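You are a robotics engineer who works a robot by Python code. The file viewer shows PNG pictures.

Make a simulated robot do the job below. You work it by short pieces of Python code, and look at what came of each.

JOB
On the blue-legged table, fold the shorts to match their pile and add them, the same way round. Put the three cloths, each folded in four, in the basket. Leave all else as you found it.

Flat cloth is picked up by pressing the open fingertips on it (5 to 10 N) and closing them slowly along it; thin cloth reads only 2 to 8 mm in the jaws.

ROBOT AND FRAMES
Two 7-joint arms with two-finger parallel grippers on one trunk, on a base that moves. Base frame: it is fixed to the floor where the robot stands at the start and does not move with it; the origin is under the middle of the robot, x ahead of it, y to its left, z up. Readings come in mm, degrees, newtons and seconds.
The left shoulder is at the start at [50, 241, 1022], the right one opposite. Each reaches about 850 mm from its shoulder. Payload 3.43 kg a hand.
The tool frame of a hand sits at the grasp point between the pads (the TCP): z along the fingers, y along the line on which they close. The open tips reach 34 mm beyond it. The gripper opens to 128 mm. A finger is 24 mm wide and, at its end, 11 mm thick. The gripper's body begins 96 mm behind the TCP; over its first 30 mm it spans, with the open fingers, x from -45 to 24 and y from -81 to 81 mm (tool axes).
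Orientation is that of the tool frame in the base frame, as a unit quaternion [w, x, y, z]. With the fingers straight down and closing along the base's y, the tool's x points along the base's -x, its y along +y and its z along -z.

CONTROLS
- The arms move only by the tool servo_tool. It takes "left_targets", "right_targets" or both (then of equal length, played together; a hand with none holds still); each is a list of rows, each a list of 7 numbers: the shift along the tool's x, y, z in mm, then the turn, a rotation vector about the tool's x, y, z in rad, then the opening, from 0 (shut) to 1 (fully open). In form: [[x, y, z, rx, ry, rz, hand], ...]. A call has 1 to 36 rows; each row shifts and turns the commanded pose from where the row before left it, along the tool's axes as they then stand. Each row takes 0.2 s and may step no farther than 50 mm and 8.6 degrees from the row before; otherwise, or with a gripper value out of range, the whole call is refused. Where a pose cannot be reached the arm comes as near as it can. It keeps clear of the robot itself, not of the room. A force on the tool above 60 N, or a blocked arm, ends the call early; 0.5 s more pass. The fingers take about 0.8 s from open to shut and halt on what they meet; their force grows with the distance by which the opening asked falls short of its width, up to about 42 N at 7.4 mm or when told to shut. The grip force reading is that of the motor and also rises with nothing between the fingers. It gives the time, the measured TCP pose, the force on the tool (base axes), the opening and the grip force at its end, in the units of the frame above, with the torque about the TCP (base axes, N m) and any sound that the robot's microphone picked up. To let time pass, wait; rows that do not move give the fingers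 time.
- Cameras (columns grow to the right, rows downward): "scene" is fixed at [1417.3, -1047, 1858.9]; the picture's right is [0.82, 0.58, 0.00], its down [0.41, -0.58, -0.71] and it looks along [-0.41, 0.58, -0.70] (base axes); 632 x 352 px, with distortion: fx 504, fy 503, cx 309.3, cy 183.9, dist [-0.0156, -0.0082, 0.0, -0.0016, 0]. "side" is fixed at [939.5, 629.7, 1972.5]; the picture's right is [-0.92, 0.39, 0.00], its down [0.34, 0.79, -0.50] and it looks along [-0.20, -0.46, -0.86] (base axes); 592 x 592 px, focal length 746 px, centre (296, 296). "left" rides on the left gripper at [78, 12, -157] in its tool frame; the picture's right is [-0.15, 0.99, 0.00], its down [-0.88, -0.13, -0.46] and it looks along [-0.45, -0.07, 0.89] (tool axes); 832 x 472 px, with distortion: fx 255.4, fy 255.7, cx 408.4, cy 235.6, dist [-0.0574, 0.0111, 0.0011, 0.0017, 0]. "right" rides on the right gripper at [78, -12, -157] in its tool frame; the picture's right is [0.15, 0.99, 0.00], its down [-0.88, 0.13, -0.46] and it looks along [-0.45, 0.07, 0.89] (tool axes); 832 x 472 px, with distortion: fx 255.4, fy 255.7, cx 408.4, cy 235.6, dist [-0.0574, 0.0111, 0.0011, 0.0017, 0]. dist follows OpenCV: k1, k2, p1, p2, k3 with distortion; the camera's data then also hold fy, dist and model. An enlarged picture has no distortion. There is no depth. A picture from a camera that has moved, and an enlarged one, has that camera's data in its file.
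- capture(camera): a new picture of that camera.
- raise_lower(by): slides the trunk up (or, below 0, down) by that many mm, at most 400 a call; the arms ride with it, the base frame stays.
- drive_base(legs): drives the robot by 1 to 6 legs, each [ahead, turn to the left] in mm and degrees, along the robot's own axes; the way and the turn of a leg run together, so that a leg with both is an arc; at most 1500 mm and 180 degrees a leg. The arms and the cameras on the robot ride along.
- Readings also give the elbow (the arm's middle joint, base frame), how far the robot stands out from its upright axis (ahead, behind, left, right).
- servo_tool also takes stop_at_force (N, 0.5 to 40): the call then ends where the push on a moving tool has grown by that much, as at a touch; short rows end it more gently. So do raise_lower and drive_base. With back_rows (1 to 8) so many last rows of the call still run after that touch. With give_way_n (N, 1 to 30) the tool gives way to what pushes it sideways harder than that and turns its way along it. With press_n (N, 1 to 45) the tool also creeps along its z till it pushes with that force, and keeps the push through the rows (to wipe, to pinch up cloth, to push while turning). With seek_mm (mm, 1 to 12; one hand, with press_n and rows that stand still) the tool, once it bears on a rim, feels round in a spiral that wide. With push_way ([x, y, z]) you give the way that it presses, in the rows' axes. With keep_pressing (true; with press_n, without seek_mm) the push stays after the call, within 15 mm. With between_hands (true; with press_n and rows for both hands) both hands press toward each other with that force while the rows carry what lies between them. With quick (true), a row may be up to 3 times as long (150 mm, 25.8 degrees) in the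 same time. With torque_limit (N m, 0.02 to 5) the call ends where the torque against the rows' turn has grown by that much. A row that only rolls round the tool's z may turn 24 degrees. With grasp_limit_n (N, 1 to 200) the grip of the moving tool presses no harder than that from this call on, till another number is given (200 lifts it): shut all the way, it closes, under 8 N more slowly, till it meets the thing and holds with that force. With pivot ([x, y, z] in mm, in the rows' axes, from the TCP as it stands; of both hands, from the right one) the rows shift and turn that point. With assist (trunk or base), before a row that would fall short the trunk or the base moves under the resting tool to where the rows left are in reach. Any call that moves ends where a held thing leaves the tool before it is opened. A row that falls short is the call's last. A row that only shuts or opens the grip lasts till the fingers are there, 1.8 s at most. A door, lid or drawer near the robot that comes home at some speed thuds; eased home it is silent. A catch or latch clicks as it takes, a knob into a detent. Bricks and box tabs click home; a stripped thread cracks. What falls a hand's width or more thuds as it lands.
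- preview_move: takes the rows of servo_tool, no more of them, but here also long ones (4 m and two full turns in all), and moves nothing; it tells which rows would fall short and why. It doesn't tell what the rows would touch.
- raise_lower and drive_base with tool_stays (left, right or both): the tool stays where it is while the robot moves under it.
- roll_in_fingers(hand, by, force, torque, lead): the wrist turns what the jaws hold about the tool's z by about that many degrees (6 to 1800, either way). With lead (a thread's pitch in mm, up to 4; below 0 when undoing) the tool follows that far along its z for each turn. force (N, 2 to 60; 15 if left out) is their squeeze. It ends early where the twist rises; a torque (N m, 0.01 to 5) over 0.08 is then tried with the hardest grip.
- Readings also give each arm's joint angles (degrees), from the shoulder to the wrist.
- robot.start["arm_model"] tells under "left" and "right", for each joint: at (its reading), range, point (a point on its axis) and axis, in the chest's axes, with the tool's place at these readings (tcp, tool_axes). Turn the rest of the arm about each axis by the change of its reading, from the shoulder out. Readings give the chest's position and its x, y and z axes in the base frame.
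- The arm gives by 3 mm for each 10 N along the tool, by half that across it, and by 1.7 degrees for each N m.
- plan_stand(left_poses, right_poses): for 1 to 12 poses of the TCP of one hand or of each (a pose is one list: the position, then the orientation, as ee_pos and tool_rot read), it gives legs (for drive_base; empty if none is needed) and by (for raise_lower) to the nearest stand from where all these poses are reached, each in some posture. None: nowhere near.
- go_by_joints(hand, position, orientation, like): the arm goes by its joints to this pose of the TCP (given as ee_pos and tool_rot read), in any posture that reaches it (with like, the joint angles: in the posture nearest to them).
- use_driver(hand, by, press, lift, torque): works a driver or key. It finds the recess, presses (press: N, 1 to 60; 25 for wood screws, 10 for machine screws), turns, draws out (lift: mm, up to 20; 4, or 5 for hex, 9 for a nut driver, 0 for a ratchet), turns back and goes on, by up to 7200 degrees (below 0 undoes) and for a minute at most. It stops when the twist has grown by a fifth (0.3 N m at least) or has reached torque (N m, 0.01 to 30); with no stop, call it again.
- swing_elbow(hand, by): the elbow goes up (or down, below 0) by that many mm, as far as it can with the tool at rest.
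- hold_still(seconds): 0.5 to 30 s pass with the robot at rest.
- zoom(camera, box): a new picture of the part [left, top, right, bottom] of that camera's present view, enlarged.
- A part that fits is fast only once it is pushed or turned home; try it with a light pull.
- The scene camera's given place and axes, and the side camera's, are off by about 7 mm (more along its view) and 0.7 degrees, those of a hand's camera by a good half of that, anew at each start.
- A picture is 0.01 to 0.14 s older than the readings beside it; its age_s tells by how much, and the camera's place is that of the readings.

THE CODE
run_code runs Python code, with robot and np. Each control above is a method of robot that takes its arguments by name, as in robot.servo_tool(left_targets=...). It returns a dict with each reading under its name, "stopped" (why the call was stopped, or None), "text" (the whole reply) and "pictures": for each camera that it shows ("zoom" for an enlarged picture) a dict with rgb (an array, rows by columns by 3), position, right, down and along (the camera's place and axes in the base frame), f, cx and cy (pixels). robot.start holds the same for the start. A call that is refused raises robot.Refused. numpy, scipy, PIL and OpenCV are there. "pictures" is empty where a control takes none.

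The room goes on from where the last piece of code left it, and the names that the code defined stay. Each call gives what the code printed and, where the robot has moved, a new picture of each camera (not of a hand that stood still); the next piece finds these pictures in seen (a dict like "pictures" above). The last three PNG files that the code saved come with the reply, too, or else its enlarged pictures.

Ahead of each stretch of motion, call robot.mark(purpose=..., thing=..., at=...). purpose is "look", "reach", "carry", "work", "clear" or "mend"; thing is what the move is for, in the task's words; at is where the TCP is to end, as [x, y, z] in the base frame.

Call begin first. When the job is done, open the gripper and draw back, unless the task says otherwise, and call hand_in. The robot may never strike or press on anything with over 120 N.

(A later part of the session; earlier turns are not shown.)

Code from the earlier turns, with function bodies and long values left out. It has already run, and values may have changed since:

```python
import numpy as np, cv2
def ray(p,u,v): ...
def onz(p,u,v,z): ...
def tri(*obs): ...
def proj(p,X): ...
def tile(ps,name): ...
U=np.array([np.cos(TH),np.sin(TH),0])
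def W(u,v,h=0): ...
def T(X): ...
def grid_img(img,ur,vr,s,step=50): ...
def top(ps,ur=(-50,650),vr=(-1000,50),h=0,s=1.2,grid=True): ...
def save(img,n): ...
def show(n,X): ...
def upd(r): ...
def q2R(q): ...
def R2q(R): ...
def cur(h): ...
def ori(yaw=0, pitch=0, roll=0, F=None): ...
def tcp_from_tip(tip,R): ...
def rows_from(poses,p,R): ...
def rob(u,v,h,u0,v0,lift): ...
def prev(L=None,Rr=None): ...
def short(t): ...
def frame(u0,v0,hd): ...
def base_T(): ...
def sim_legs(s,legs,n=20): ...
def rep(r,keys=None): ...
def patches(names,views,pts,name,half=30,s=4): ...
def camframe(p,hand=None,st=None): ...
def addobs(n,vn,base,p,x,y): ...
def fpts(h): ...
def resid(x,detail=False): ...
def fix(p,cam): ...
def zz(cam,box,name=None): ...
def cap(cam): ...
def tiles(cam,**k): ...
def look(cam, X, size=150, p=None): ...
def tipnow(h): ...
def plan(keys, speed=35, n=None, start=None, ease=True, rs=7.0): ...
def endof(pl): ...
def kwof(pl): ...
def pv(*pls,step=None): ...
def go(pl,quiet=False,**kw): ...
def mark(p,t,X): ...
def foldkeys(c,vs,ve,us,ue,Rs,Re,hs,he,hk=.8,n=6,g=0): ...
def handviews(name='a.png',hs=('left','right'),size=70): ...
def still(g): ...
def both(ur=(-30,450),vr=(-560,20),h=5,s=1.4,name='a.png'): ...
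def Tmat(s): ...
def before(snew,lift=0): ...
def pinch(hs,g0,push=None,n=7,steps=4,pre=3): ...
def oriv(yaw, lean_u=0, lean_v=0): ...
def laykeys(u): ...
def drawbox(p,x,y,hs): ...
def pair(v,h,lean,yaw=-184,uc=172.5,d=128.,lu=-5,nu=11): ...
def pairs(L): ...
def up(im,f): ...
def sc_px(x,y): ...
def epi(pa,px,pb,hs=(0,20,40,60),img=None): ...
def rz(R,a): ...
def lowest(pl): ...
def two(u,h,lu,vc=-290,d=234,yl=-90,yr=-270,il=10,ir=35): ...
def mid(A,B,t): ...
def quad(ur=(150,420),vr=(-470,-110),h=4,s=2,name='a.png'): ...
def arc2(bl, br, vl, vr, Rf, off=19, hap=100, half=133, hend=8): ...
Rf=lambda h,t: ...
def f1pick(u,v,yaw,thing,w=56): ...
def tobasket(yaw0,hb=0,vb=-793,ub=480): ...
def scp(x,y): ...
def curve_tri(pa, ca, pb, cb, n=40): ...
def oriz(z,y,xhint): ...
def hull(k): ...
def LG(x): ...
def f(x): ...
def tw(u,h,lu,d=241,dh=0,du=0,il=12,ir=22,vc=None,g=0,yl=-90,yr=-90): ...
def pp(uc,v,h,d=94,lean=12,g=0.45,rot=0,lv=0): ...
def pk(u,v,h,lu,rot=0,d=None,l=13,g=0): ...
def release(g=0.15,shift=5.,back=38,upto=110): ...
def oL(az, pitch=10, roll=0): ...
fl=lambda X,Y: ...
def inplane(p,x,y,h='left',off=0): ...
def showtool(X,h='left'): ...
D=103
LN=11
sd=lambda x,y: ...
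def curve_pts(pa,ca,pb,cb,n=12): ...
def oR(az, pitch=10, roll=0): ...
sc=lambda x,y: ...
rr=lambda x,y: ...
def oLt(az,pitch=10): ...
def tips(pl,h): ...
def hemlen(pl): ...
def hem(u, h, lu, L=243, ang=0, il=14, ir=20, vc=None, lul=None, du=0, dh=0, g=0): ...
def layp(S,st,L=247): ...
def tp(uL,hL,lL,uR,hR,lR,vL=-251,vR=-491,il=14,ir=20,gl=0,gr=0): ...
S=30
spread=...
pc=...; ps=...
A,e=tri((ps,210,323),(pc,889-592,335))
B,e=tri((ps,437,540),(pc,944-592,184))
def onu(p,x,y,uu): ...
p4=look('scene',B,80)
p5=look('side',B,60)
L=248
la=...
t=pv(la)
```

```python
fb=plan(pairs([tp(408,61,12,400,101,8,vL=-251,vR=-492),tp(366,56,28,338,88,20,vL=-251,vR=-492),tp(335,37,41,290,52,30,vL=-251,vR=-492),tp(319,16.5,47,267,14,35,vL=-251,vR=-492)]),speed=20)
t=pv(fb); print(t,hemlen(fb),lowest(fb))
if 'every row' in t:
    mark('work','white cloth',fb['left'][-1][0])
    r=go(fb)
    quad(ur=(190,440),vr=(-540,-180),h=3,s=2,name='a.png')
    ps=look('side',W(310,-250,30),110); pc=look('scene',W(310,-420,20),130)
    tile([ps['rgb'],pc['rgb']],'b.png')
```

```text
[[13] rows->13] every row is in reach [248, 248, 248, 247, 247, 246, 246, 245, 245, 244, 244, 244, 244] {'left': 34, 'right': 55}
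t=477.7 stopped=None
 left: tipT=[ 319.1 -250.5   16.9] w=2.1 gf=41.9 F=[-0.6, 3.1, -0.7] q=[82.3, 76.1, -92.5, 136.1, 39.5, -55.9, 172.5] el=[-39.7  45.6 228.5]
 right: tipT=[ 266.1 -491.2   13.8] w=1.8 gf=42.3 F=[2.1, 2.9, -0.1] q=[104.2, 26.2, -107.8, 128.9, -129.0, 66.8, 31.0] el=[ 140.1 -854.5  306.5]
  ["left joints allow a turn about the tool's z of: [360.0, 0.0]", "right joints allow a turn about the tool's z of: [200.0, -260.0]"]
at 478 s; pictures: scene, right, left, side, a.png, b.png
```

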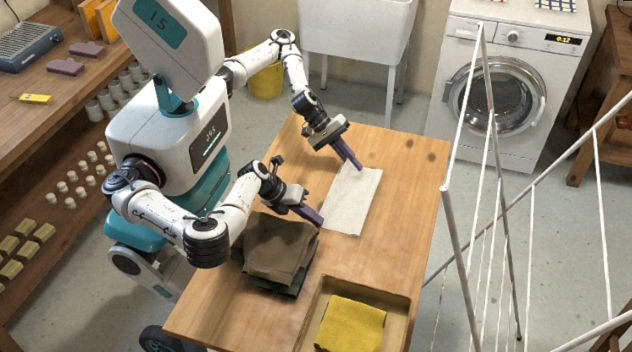

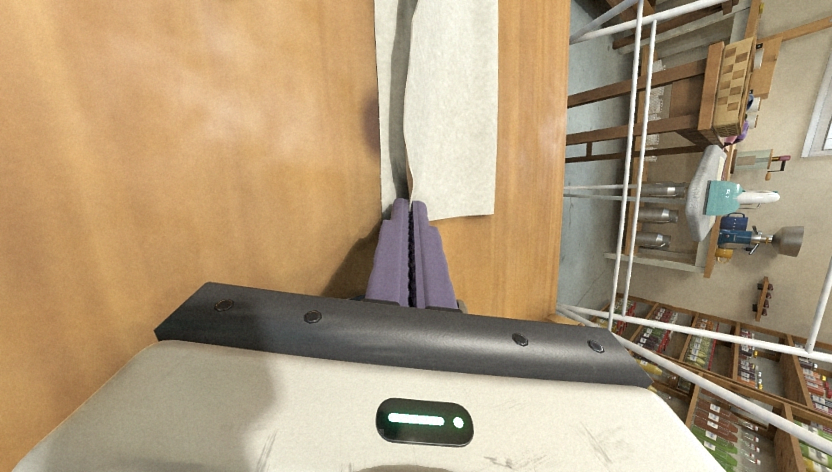

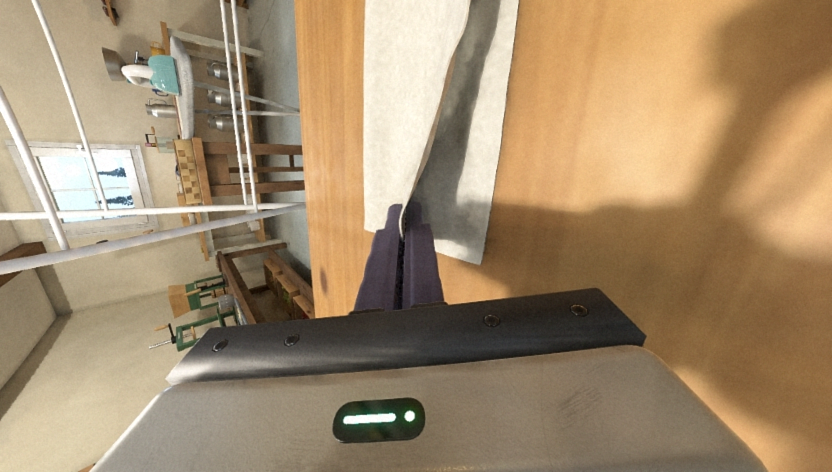

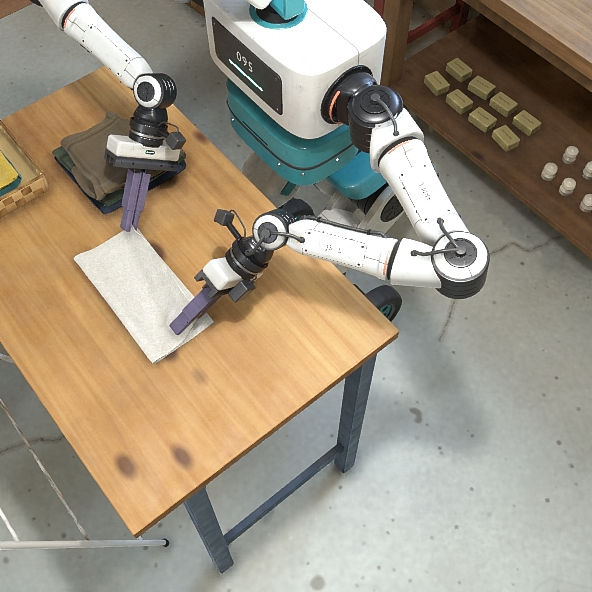

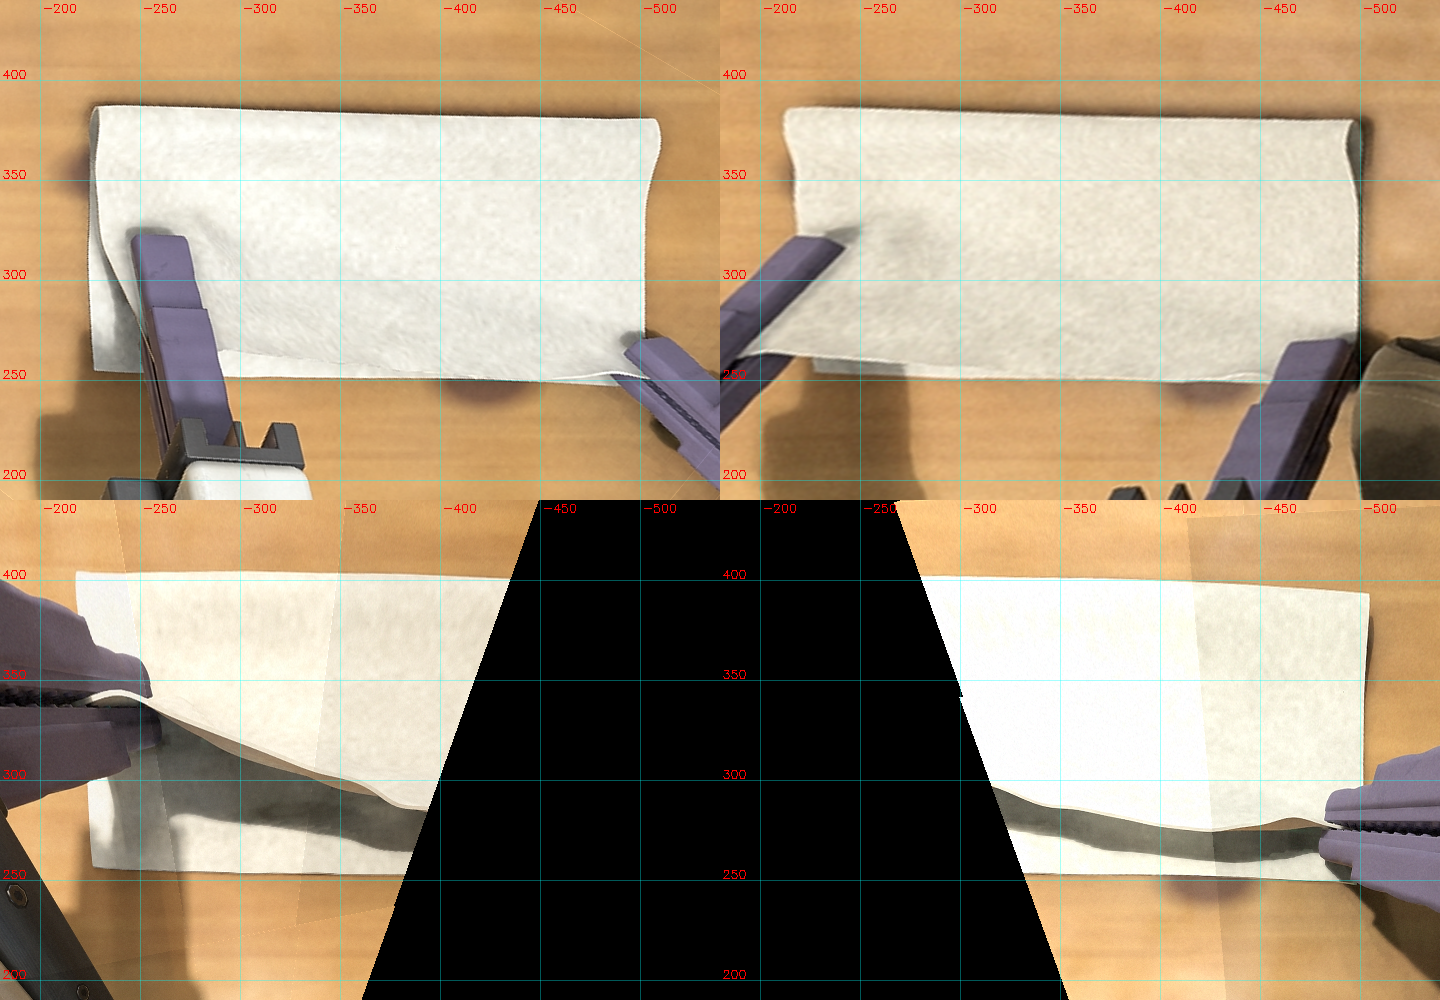

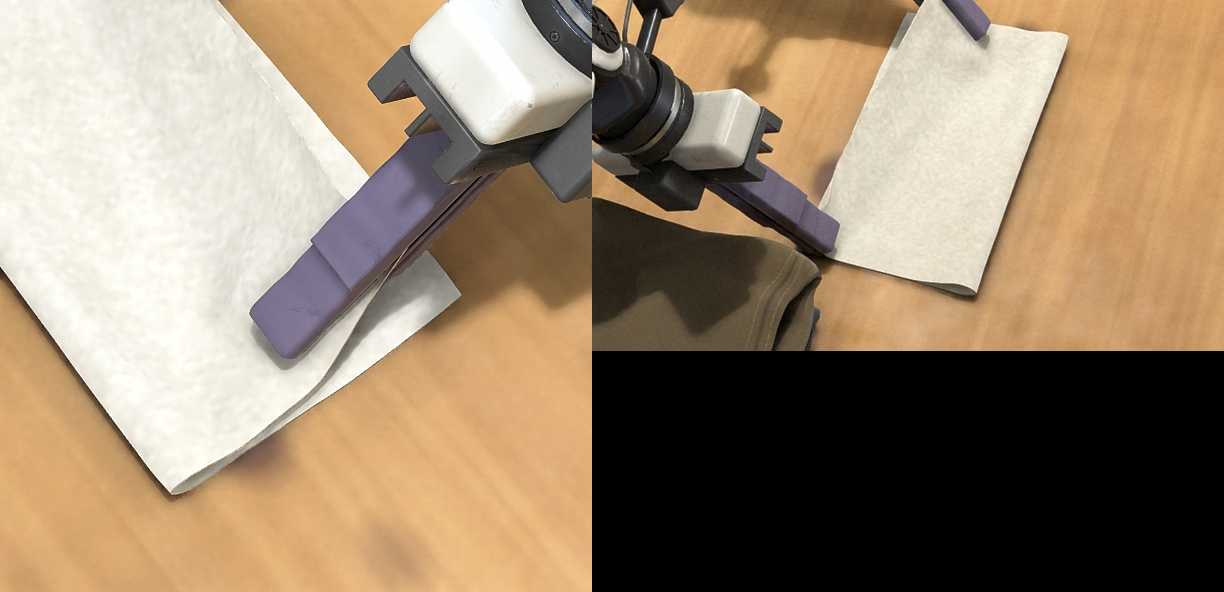

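```python
for h in('left','right'): print(h,[j['range'] for j in robot.start['arm_model'][h]['joints']] if 'joints' in robot.start['arm_model'][h] else robot.start['arm_model'][h])
print(base_T()); print(D,LN)
```

```text
left {'at': [128.86, 31.83, -101.57, 95.26, 123.37, -96.81, 62.02], 'range': [[-66.0, 170.0], [-23.0, 147.0], [-147.0, 147.0], [2.0, 144.0], [-164.0, 164.0], [-115.0, 115.0], [-172.0, 172.0]], 'point': [[50.0, 176.7, 0.0], [50.0, 241.1, 0.0], [111.5, 290.2, 49.6], [265.6, 388.0, 168.6], [324.5, 312.8, 190.9], [419.4, 133.8, 215.1], [419.4, 133.8, 160.1]], 'axis': [[0.0, -1.0, 0.0], [-0.6274, 0.0, 0.7787], [-0.6616, -0.5274, -0.5331], [0.5323, 0.1704, -0.8292], [-0.4654, 0.8772, -0.1184], [-0.8834, -0.4686, 0.0], [0.0001, -0.0002, 1.0]], 'slides': [False, False, False, False, False, False, False], 'tcp': [419.4, 133.9, -20.9], 'tool_axes': [[-1.0, 0.0006, 0.0001], [0.0006, 1.0, 0.0002], [-0.0001, 0.0002, -1.0]]}
right {'at': [140.8, 49.7, -119.68, 98.16, -58.03, 97.37, -137.87], 'range': [[-66.0, 170.0], [-23.0, 147.0], [-147.0, 147.0], [2.0, 144.0], [-164.0, 164.0], [-115.0, 115.0], [-172.0, 172.0]], 'point': [[50.0, -176.8, 0.0], [50.0, -241.2, 0.0], [88.0, -312.1, 46.6], [192.8, -466.4, 159.4], [273.8, -416.1, 182.1], [424.1, -280.5, 208.1], [424.0, -280.5, 153.1]], 'axis': [[0.0, -1.0, 0.0], [0.7749, 0.0, -0.6321], [0.4088, -0.7627, 0.5012], [-0.4345, 0.3202, 0.8418], [0.7364, 0.6645, 0.1274], [-0.67, 0.7424, 0.0007], [-0.0011, -0.0001, -1.0]], 'slides': [False, False, False, False, False, False, False], 'tcp': [423.8, -280.5, -27.9], 'tool_axes': [[-1.0, 0.0012, 0.0011], [0.0012, 1.0, -0.0001], [-0.0011, -0.0001, -1.0]]}
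[-185.5 -489.8   -0.4]
103 11
at 478 s; pictures: none, as the robot has not moved
```

```python
def pp(uc,v,h,d=94,lean=12,g=0.45,rot=0,lv=0,yl=None,yr=None):
    yl=YL if yl is None else yl; yr=YR if yr is None else yr
    a=np.radians(rot); e=np.array([np.cos(a),np.sin(a)])*d/2
    return {'left':(W(uc+e[0],v+e[1],h),rz(oriv(yl,-lean,lv),rot),g),'right':(W(uc-e[0],v-e[1],h),rz(oriv(yr,lean,lv),rot),g)}
YL=0;YR=0
def tq(L,R_,gl,gr): 
    return {'left':(W(*L[:3]),oriv(L[3],L[4],L[5]),gl),'right':(W(*R_[:3]),oriv(R_[3],R_[4],R_[5]),gr)}
r1=plan(pairs([tq((319,-251,21.5,89,46,-14),(267,-492,14,-90,35,20),.125,0)]),n=3,ease=False)
r1['left']=[(p,R,.125) for p,R,g in r1['left']]
r2=plan(pairs([tq((318,-222,24,86,46,-14),(267,-492,14,-90,35,20),.125,0),tq((316,-196,34,82,44,-12),(267,-492,19,-90,35,20),.125,.125)]),speed=12,start=endof(r1),ease=False)
r3=plan(pairs([tq((322,-188,62,66,36,-10),(243,-497,32,-90,31,19),.15,.125),tq((345,-235,105,35,12,-5),(238,-485,80,-70,22,14),.3,.2),pp(318,-361,70,d=104,lean=11,g=.42)]),speed=25,start=endof(r2))
print(pv(r1,r2,r3))
dn=plan(pairs([pp(318,-361,11,d=104,lean=11,g=.42)]),start=endof(r3))
li=plan(pairs([pp(318,-361,75,d=D,lean=LN,g=0),pp(319,-364,145,d=D,lean=LN,g=0,rot=6),pp(335,-422,210,d=D,lean=LN,g=0,rot=50,lv=-4),pp(385,-500,225,d=D,lean=LN,g=0,rot=100,lv=-18)]),start=endof(dn))
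print(pv(r1,r2,r3,dn,li))
sn=sim_legs(base_T(),[[0,-18]])[-1]; bf=before(sn)
def cv(k): return {h:bf(*x) for h,x in k.items()}
vv=-788
bk=plan(pairs([cv(pk(440,-760,210,32,rot=-4,l=LN)),cv(pk(495,-793,179,48,l=LN))]+[cv(pk(u,vv,h+11,l,l=LN)) for u,h,l in((508,160,52),(500,144,52),(472,122,49),(440,94,45),(411,64,42),(390,43,42))]),start=endof(li))
print(pv(r1,r2,r3,dn,li,bk))
```

```text
[[3, 5, 22] rows->30] every row is in reach
[[3, 5, 22, 4, 20] rows->36] left hand would fall short: row 35, 36 (row 35: the arm would meet the other arm; short by 10.0 mm and 6.0 degrees; another posture of the arm reaches the last pose)
right hand would fall short: row 32, 33, 34, 35, 36 (row 32: joint 7 at its end ; short by 17.0 mm and 7.0 degrees; another posture of the arm reaches the last pose)
[[3, 5, 22, 4, 20, 14] rows->36] left hand would fall short: row 28, 29, 30, 31, 32, 33, 34, 35, 36 (row 28: the arm would meet the other arm; short by 17.0 mm and 10.0 degrees; another posture of the arm reaches the last pose)
right hand would fall short: row 26, 27, 28, 29, 30, 31, 32, 33, 34, 35, 36 (row 26: joint 7 at its end ; short by 32.0 mm and 15.0 degrees; another posture of the arm reaches the last pose)
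at 478 s; pictures: scene, side
```

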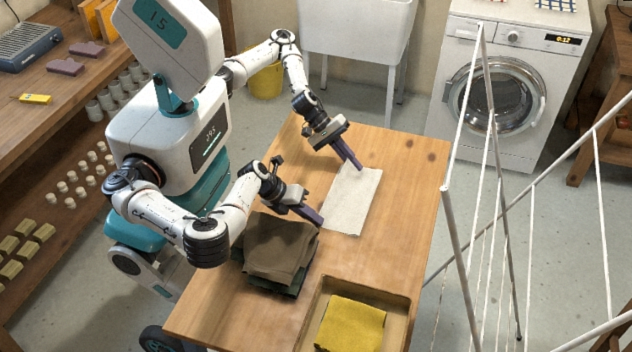

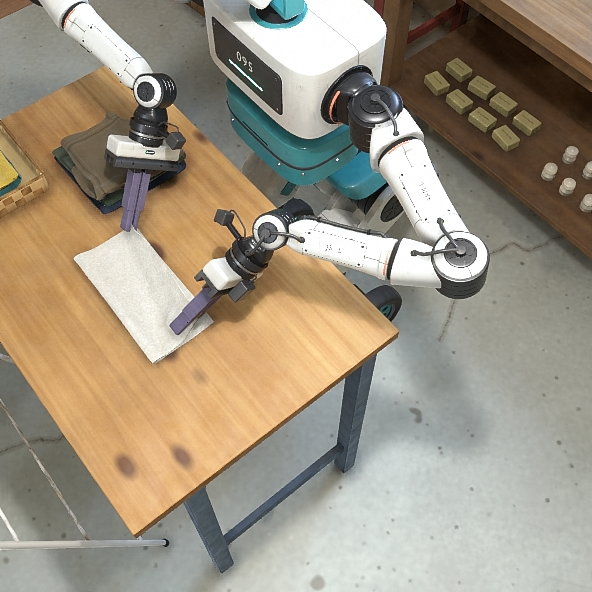

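```python
YL=-180;YR=-180
r2=plan(pairs([tq((318,-222,24,86,46,-14),(267,-492,14,-90,35,20),.125,0),tq((316,-196,34,82,44,-12),(267,-492,19,-90,35,20),.125,.125),tq((318,-186,48,76,40,-11),(267,-492,19,-90,35,20),.125,.125),tq((326,-186,72,62,33,-9),(243,-497,32,-90,31,19),.15,.125),tq((340,-195,100,42,22,-6),(236,-490,70,-97,24,15),.2,.16)]),speed=14,start=endof(r1),ease=False)
def spin(st,n=None):
    K=[tq((375,-215,125,-10,6,-2),(236,-470,100,-115,18,10),.28,.25),tq((395,-235,135,-90,-3,0),(240,-435,105,-145,14,5),.36,.35),tq((392,-290,115,-150,-9,0),(252,-390,90,-170,12,1),.42,.42),pp(318,-361,70,d=104,lean=11,g=.42)]
    return plan(pairs(K),speed=30,start=st)
r3=spin(endof(r2))
dn=plan(pairs([pp(318,-361,11,d=104,lean=11,g=.42)]),start=endof(r3))
li=plan(pairs([pp(318,-361,75,d=D,lean=LN,g=0),pp(319,-364,145,d=D,lean=LN,g=0,rot=6),pp(335,-422,210,d=D,lean=LN,g=0,rot=50,lv=-4),pp(385,-500,225,d=D,lean=LN,g=0,rot=100,lv=-18)]),start=endof(dn))
print(pv(r1,r2,r3)); print(pv(r1,r2,r3,dn,li))
a={h:r1[h]+r2[h] for h in r1}
t=pv(a); print(t,lowest(a))
if 'every row' in t:
    mark('clear','white cloth',a['left'][-1][0])
    r=go(a)
    quad(ur=(190,440),vr=(-540,-180),h=3,s=2,name='a.png')
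```

```text
[[3, 12, 35] rows->36] every row is in reach
[[3, 12, 35, 4, 20] rows->36] every row is in reach
[[15] rows->15] every row is in reach {'left': 38, 'right': 54}
t=481.2 stopped=None
 left: tipT=[ 339.1 -195.9  101.1] w=24.1 gf=0.0 F=[-1.7, 1.3, -0.6] q=[101.7, 64.3, -84.3, 106.5, 88.8, -83.9, 86.4] el=[ 16.3  19.7 273.5]
 right: tipT=[ 236.1 -490.2   69.2] w=18.9 gf=0.0 F=[2.7, 3.0, -0.2] q=[113.0, 25.7, -98.4, 122.9, -98.1, 69.5, 21.0] el=[ 126.7 -850.5  350.5]
  ["left joints allow a turn about the tool's z of: [250.0, -80.0]", "right joints allow a turn about the tool's z of: [150.0, -190.0]"]
at 481 s; pictures: scene, right, left, side, a.png
```

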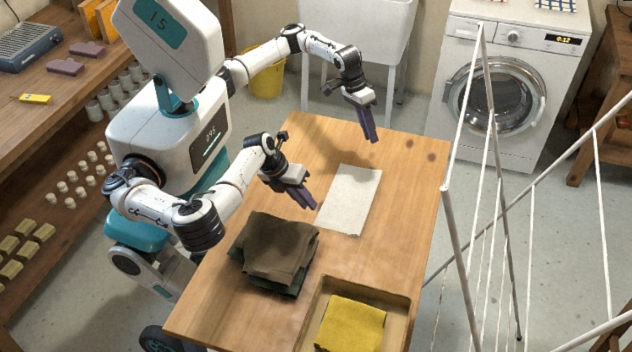

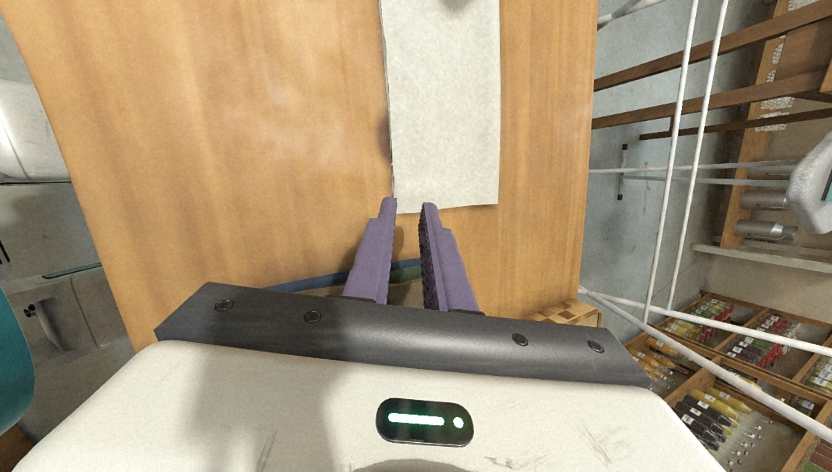

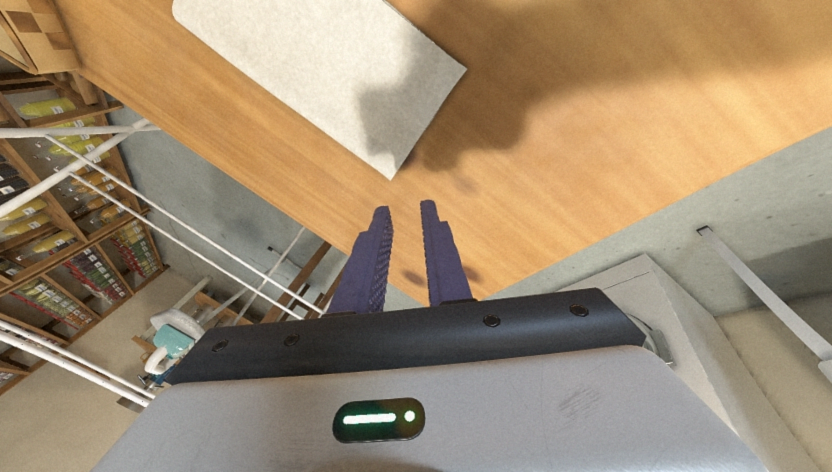

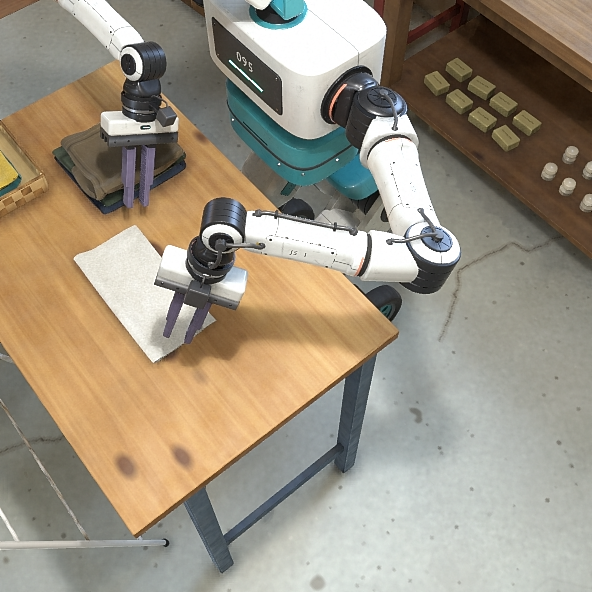

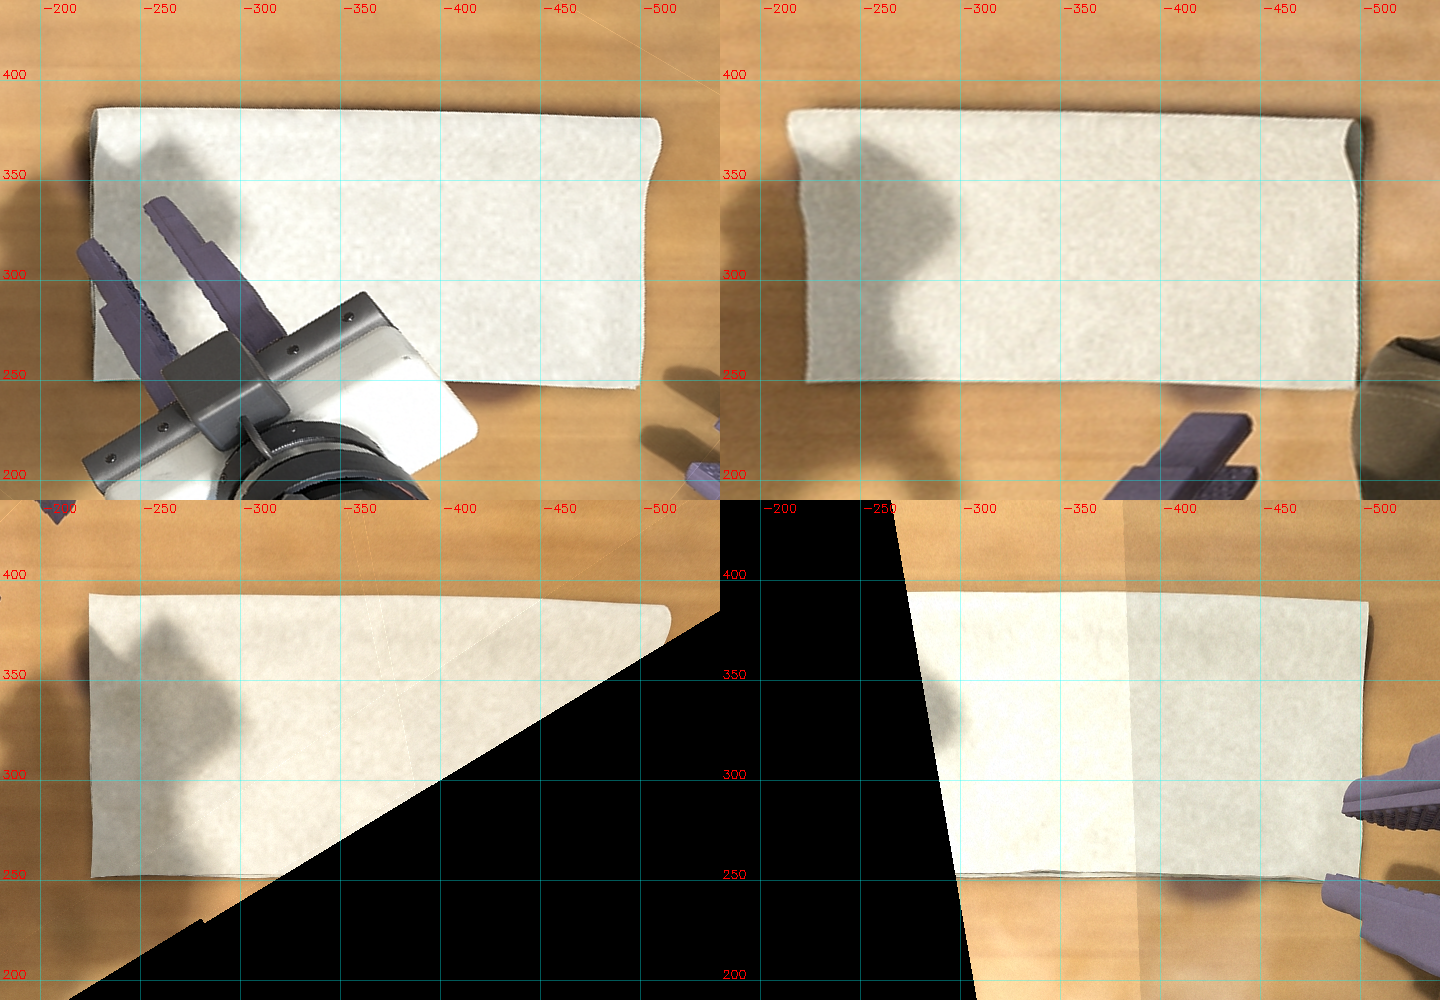

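```python
K=[tq((375,-215,125,-10,6,-2),(236,-470,100,-115,18,10),.28,.25),tq((395,-235,135,-90,-3,0),(240,-435,105,-145,14,5),.36,.35),tq((392,-290,115,-150,-9,0),(252,-390,90,-170,12,1),.42,.42),pp(318,-358,62,d=106,lean=11,g=.42),pp(318,-362,35,d=104,lean=11,g=.42)]
r3=plan(pairs(K),speed=30,rs=7.6)
t=pv(r3); print(t,lowest(r3))
if 'every row' in t:
    mark('reach','white cloth',r3['left'][-1][0])
    r=go(r3)
    quad(ur=(190,440),vr=(-540,-180),h=5,s=2,name='a.png')
```

```text
[[33] rows->33] every row is in reach {'left': 158, 'right': 145}
t=488.2 stopped=None
 left: tipT=[ 370.6 -361.5   33.8] w=53.9 gf=0.1 F=[-0.6, -1.3, -0.4] q=[93.6, 13.2, -84.4, 49.3, 95.1, -106.0, -141.9] el=[ 170.9 -201.3  262.5]
 right: tipT=[ 267.  -361.5   35.7] w=53.9 gf=0.1 F=[0.7, 0.1, 0.4] q=[110.1, -11.7, -102.4, 72.5, -76.9, 79.0, 81.7] el=[ 144.7 -652.5  339.5]
  ["left joints allow a turn about the tool's z of: [30.0, -310.0]", "right joints allow a turn about the tool's z of: [90.0, -10.0]"]
at 488 s; pictures: scene, right, left, side, a.png
```

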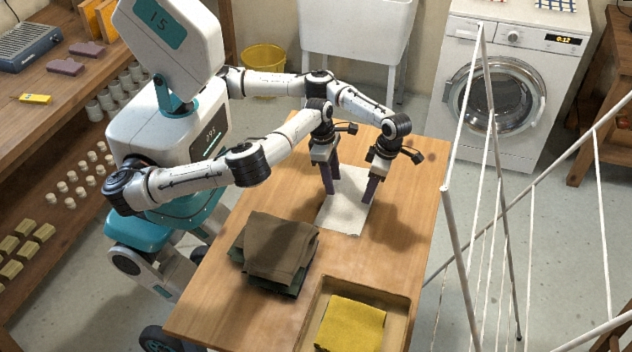

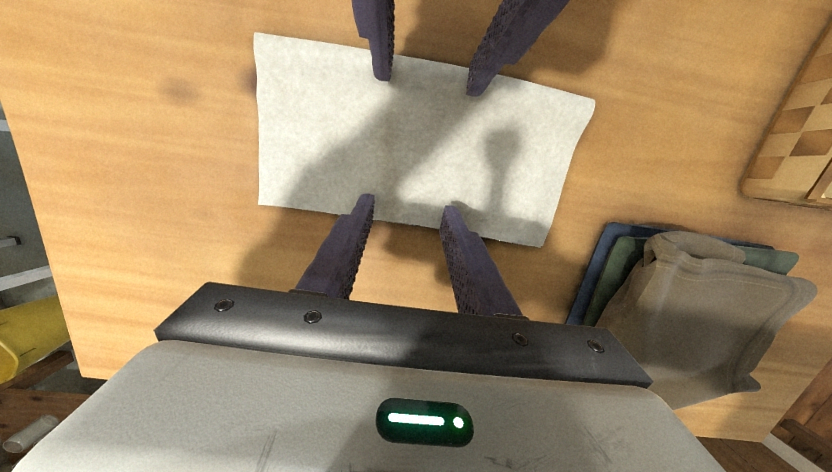

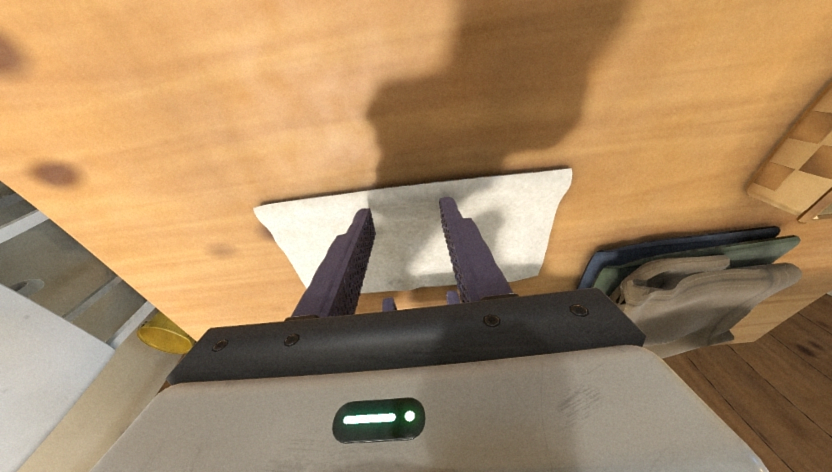

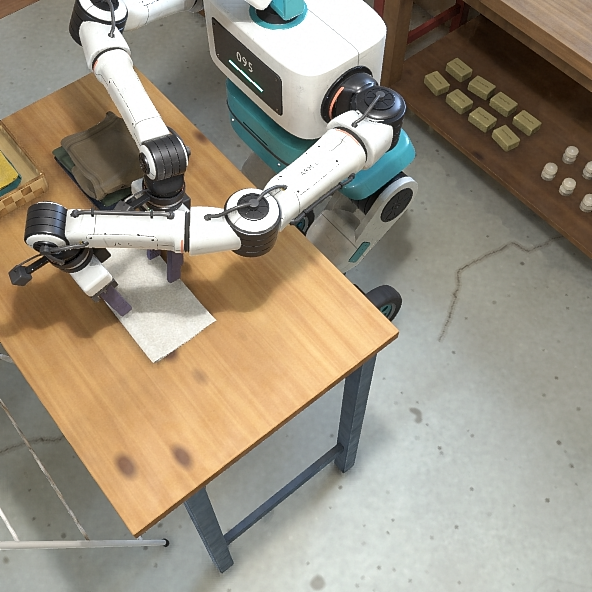

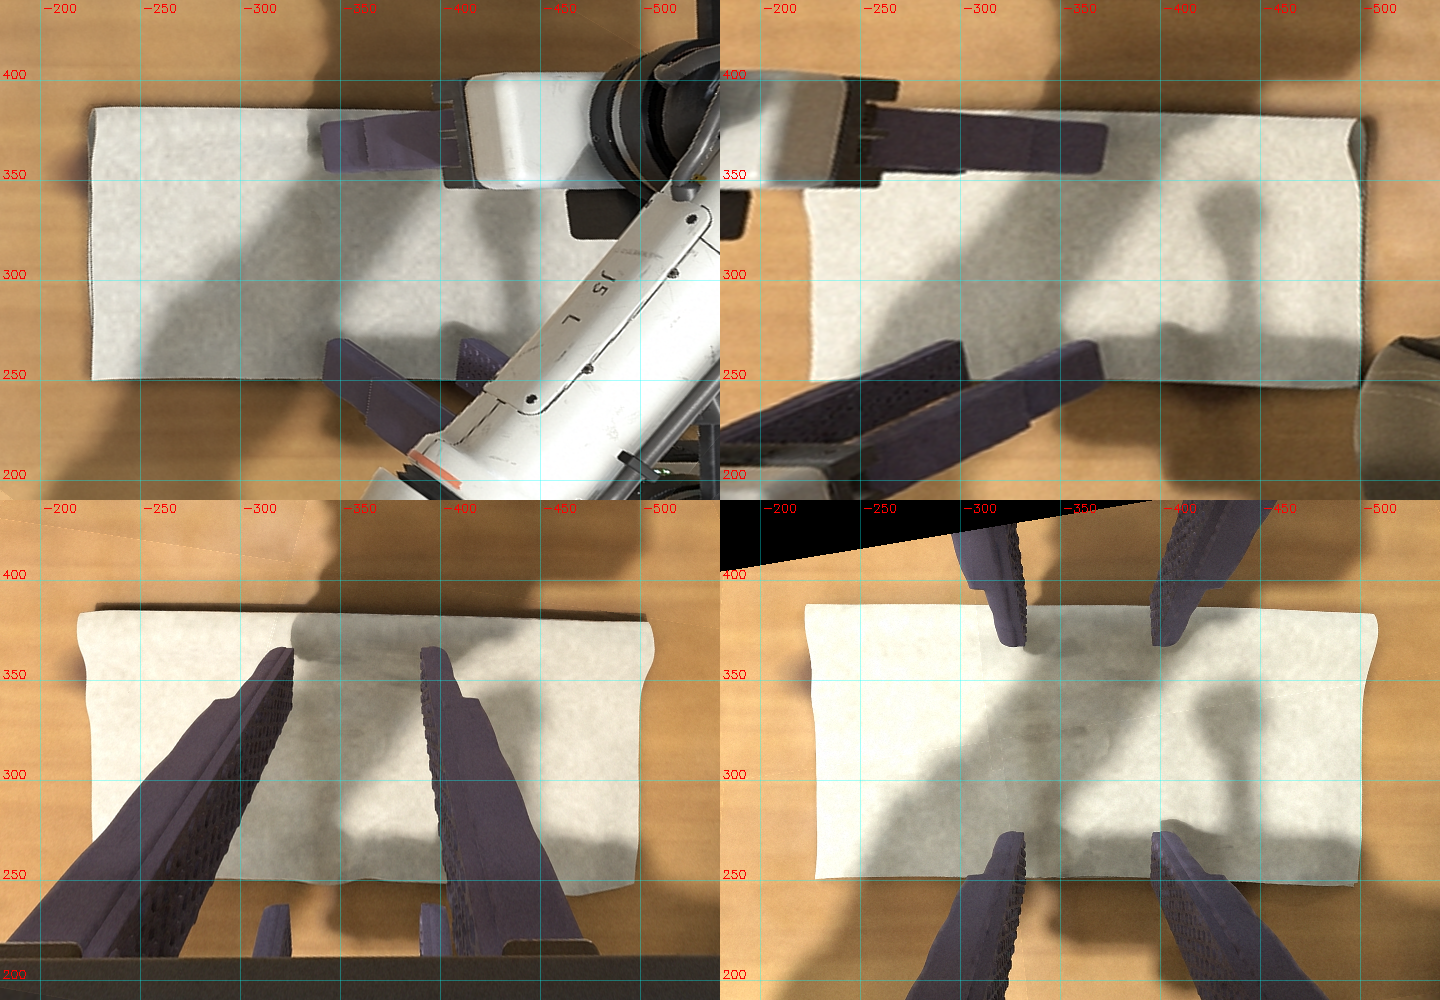

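```python
dn=plan(pairs([pp(318,-362,11,d=104,lean=11,g=.42)]),n=3)
li=plan(pairs([pp(318,-362,75,d=D,lean=LN,g=0),pp(319,-364,145,d=D,lean=LN,g=0,rot=6),pp(335,-422,210,d=D,lean=LN,g=0,rot=50,lv=-4),pp(385,-500,225,d=D,lean=LN,g=0,rot=100,lv=-18)]),start=endof(dn))
t=pv(dn,li); print(t)
if 'every row' in t:
    mark('reach','white cloth',dn['left'][-1][0])
    r=go(dn)
    mark('work','white cloth',dn['left'][-1][0])
    r=pinch(['left','right'],0.42,n=7)
    handviews('a.png',size=110)
    ps=look('side',W(318,-362,10),130); pc=look('scene',W(318,-362,10),130)
    tile([ps['rgb'],pc['rgb']],'b.png')
```

```text
[[3, 20] rows->23] every row is in reach
t=489.4 stopped=None
 left: tipT=[ 370.4 -361.2   10.8] w=53.9 gf=0.1 F=[-2.0, -0.2, 1.2] q=[91.2, 14.2, -84.4, 51.1, 94.0, -103.7, -142.0] el=[ 170.6 -195.   249.5]
 right: tipT=[ 266.3 -362.5   11.3] w=53.9 gf=0.0 F=[2.6, 0.5, 0.5] q=[108.0, -11.8, -104.3, 73.6, -78.6, 76.7, 82.9] el=[ 149.1 -651.7  328.5]
  ["left joints allow a turn about the tool's z of: [30.0, -310.0]", "right joints allow a turn about the tool's z of: [90.0, -250.0]"]
t=497.3 stopped=None
 left: tipT=[ 369.  -361.9    6.5] w=4.5 gf=9.1 F=[-0.6, -0.8, 7.7] q=[90.5, 14.8, -84.0, 52.5, 93.5, -103.1, -141.1] el=[ 170.5 -191.8  245.5]
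 right: tipT=[ 266.8 -362.3    6.9] w=3.1 gf=42.1 F=[0.8, 2.5, 7.8] q=[107.5, -12.1, -104.7, 73.5, -79.1, 76.4, 83.0] el=[ 149.3 -650.7  325.5]
at 497 s; pictures: scene, right, left, side, a.png, b.png
```

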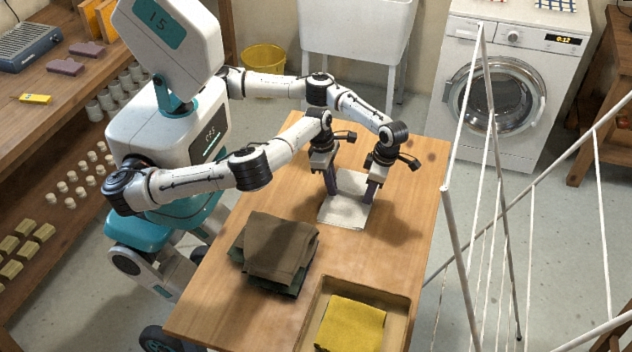

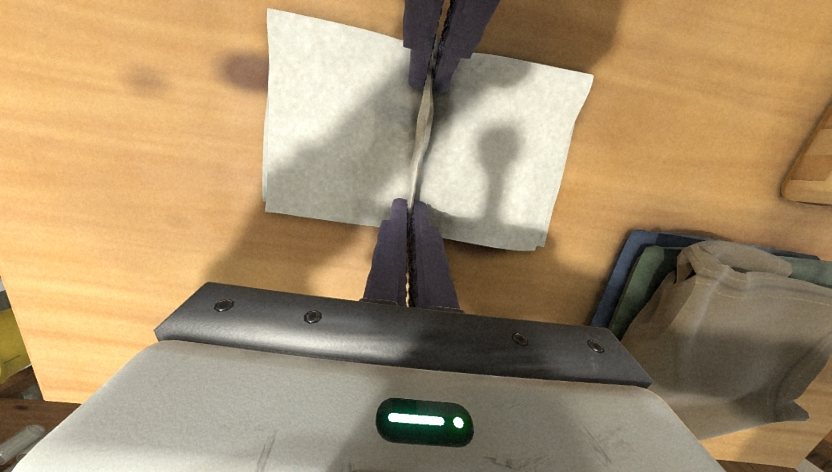

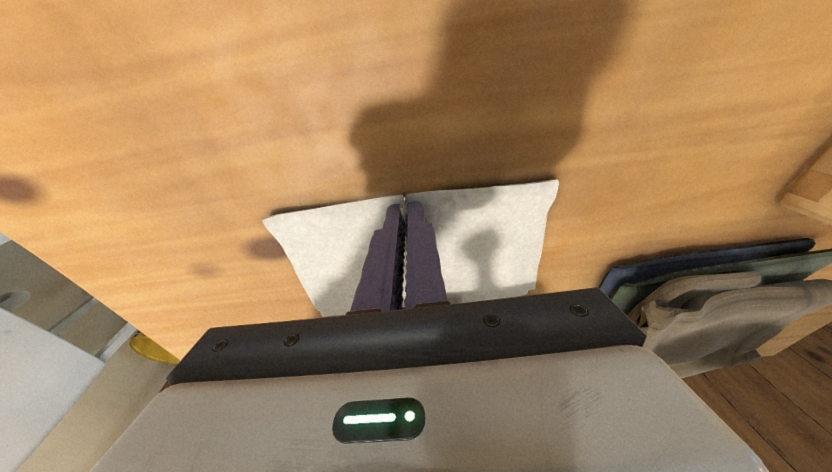

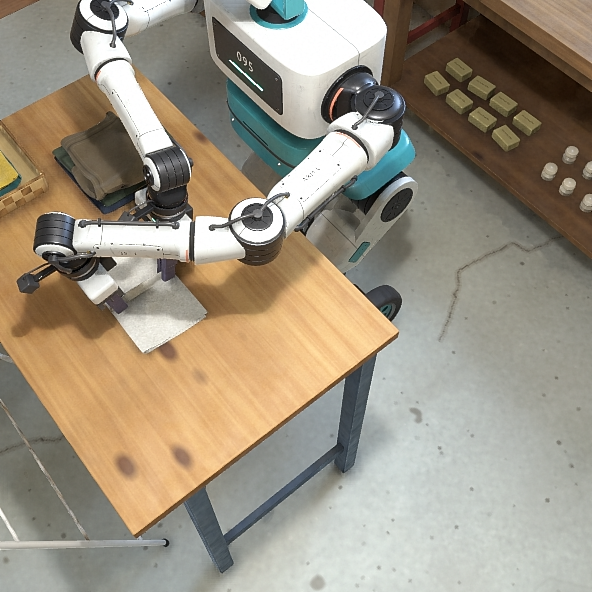

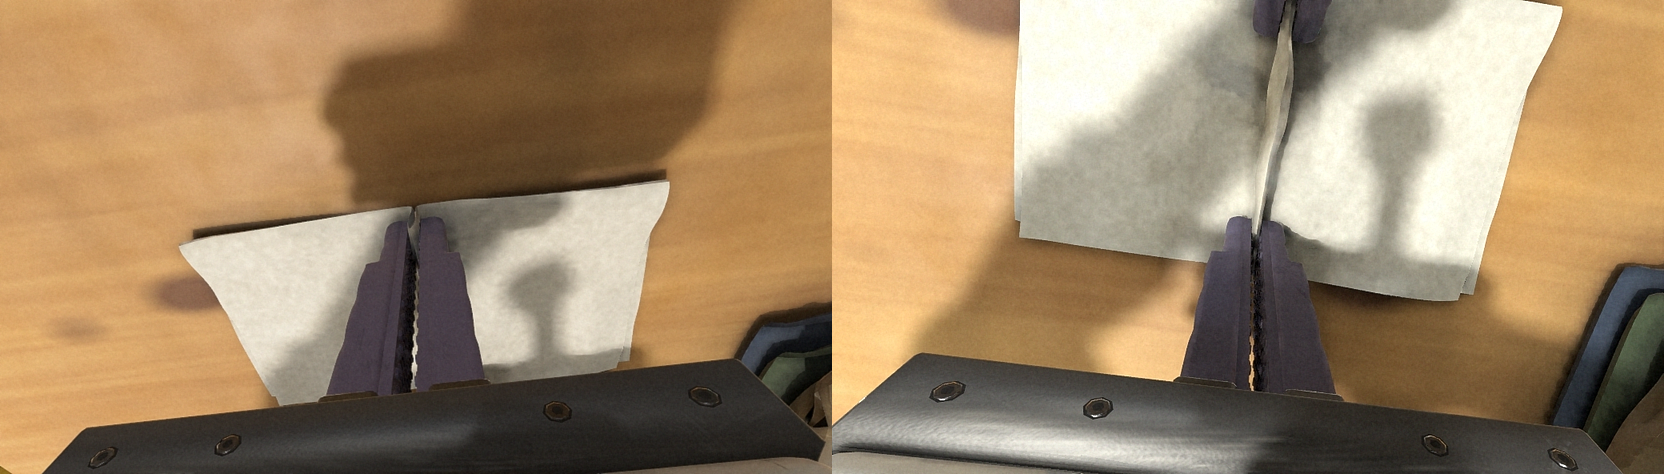

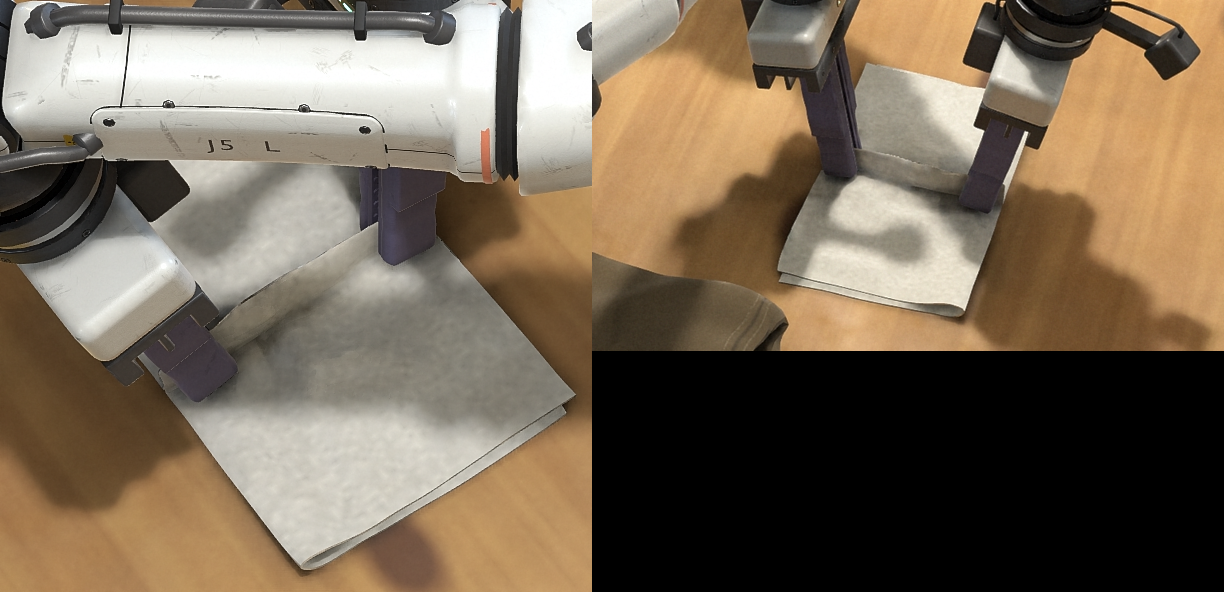

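```python
li1=plan(pairs([pp(318,-362,75,d=D,lean=LN,g=0),pp(319,-364,148,d=D,lean=LN,g=0,rot=6)]),speed=22)
li1={h:[(p,R,0.0) for p,R,g in v] for h,v in li1.items()}
t=pv(li1); print(t)
if 'every row' in t:
    mark('work','white cloth',li1['left'][-1][0])
    r=go(li1)
    handviews('a.png',size=110)
    ps=look('side',W(318,-362,80),130); pc=look('scene',W(318,-362,80),130)
    tile([ps['rgb'],pc['rgb']],'b.png')
```

```text
[[9] rows->9] every row is in reach
t=499.6 stopped=None
 left: tipT=[ 370.4 -359.4  143.7] w=4.2 gf=8.6 F=[0.5, 0.2, -0.2] q=[106.1, 7.9, -87.8, 36.3, 103.0, -114.6, -141.9] el=[ 162.6 -229.1  326.5]
 right: tipT=[ 268.4 -369.5  146. ] w=3.1 gf=42.3 F=[1.4, 0.8, 0.2] q=[118.5, -10.4, -93.8, 65.5, -70.8, 90.1, 69.6] el=[ 127.1 -658.7  382.5]
  ["left joints allow a turn about the tool's z of: [0.0, 0.0]", "right joints allow a turn about the tool's z of: [100.0, 0.0]"]
at 501 s; pictures: scene, right, left, side, a.png, b.png
```

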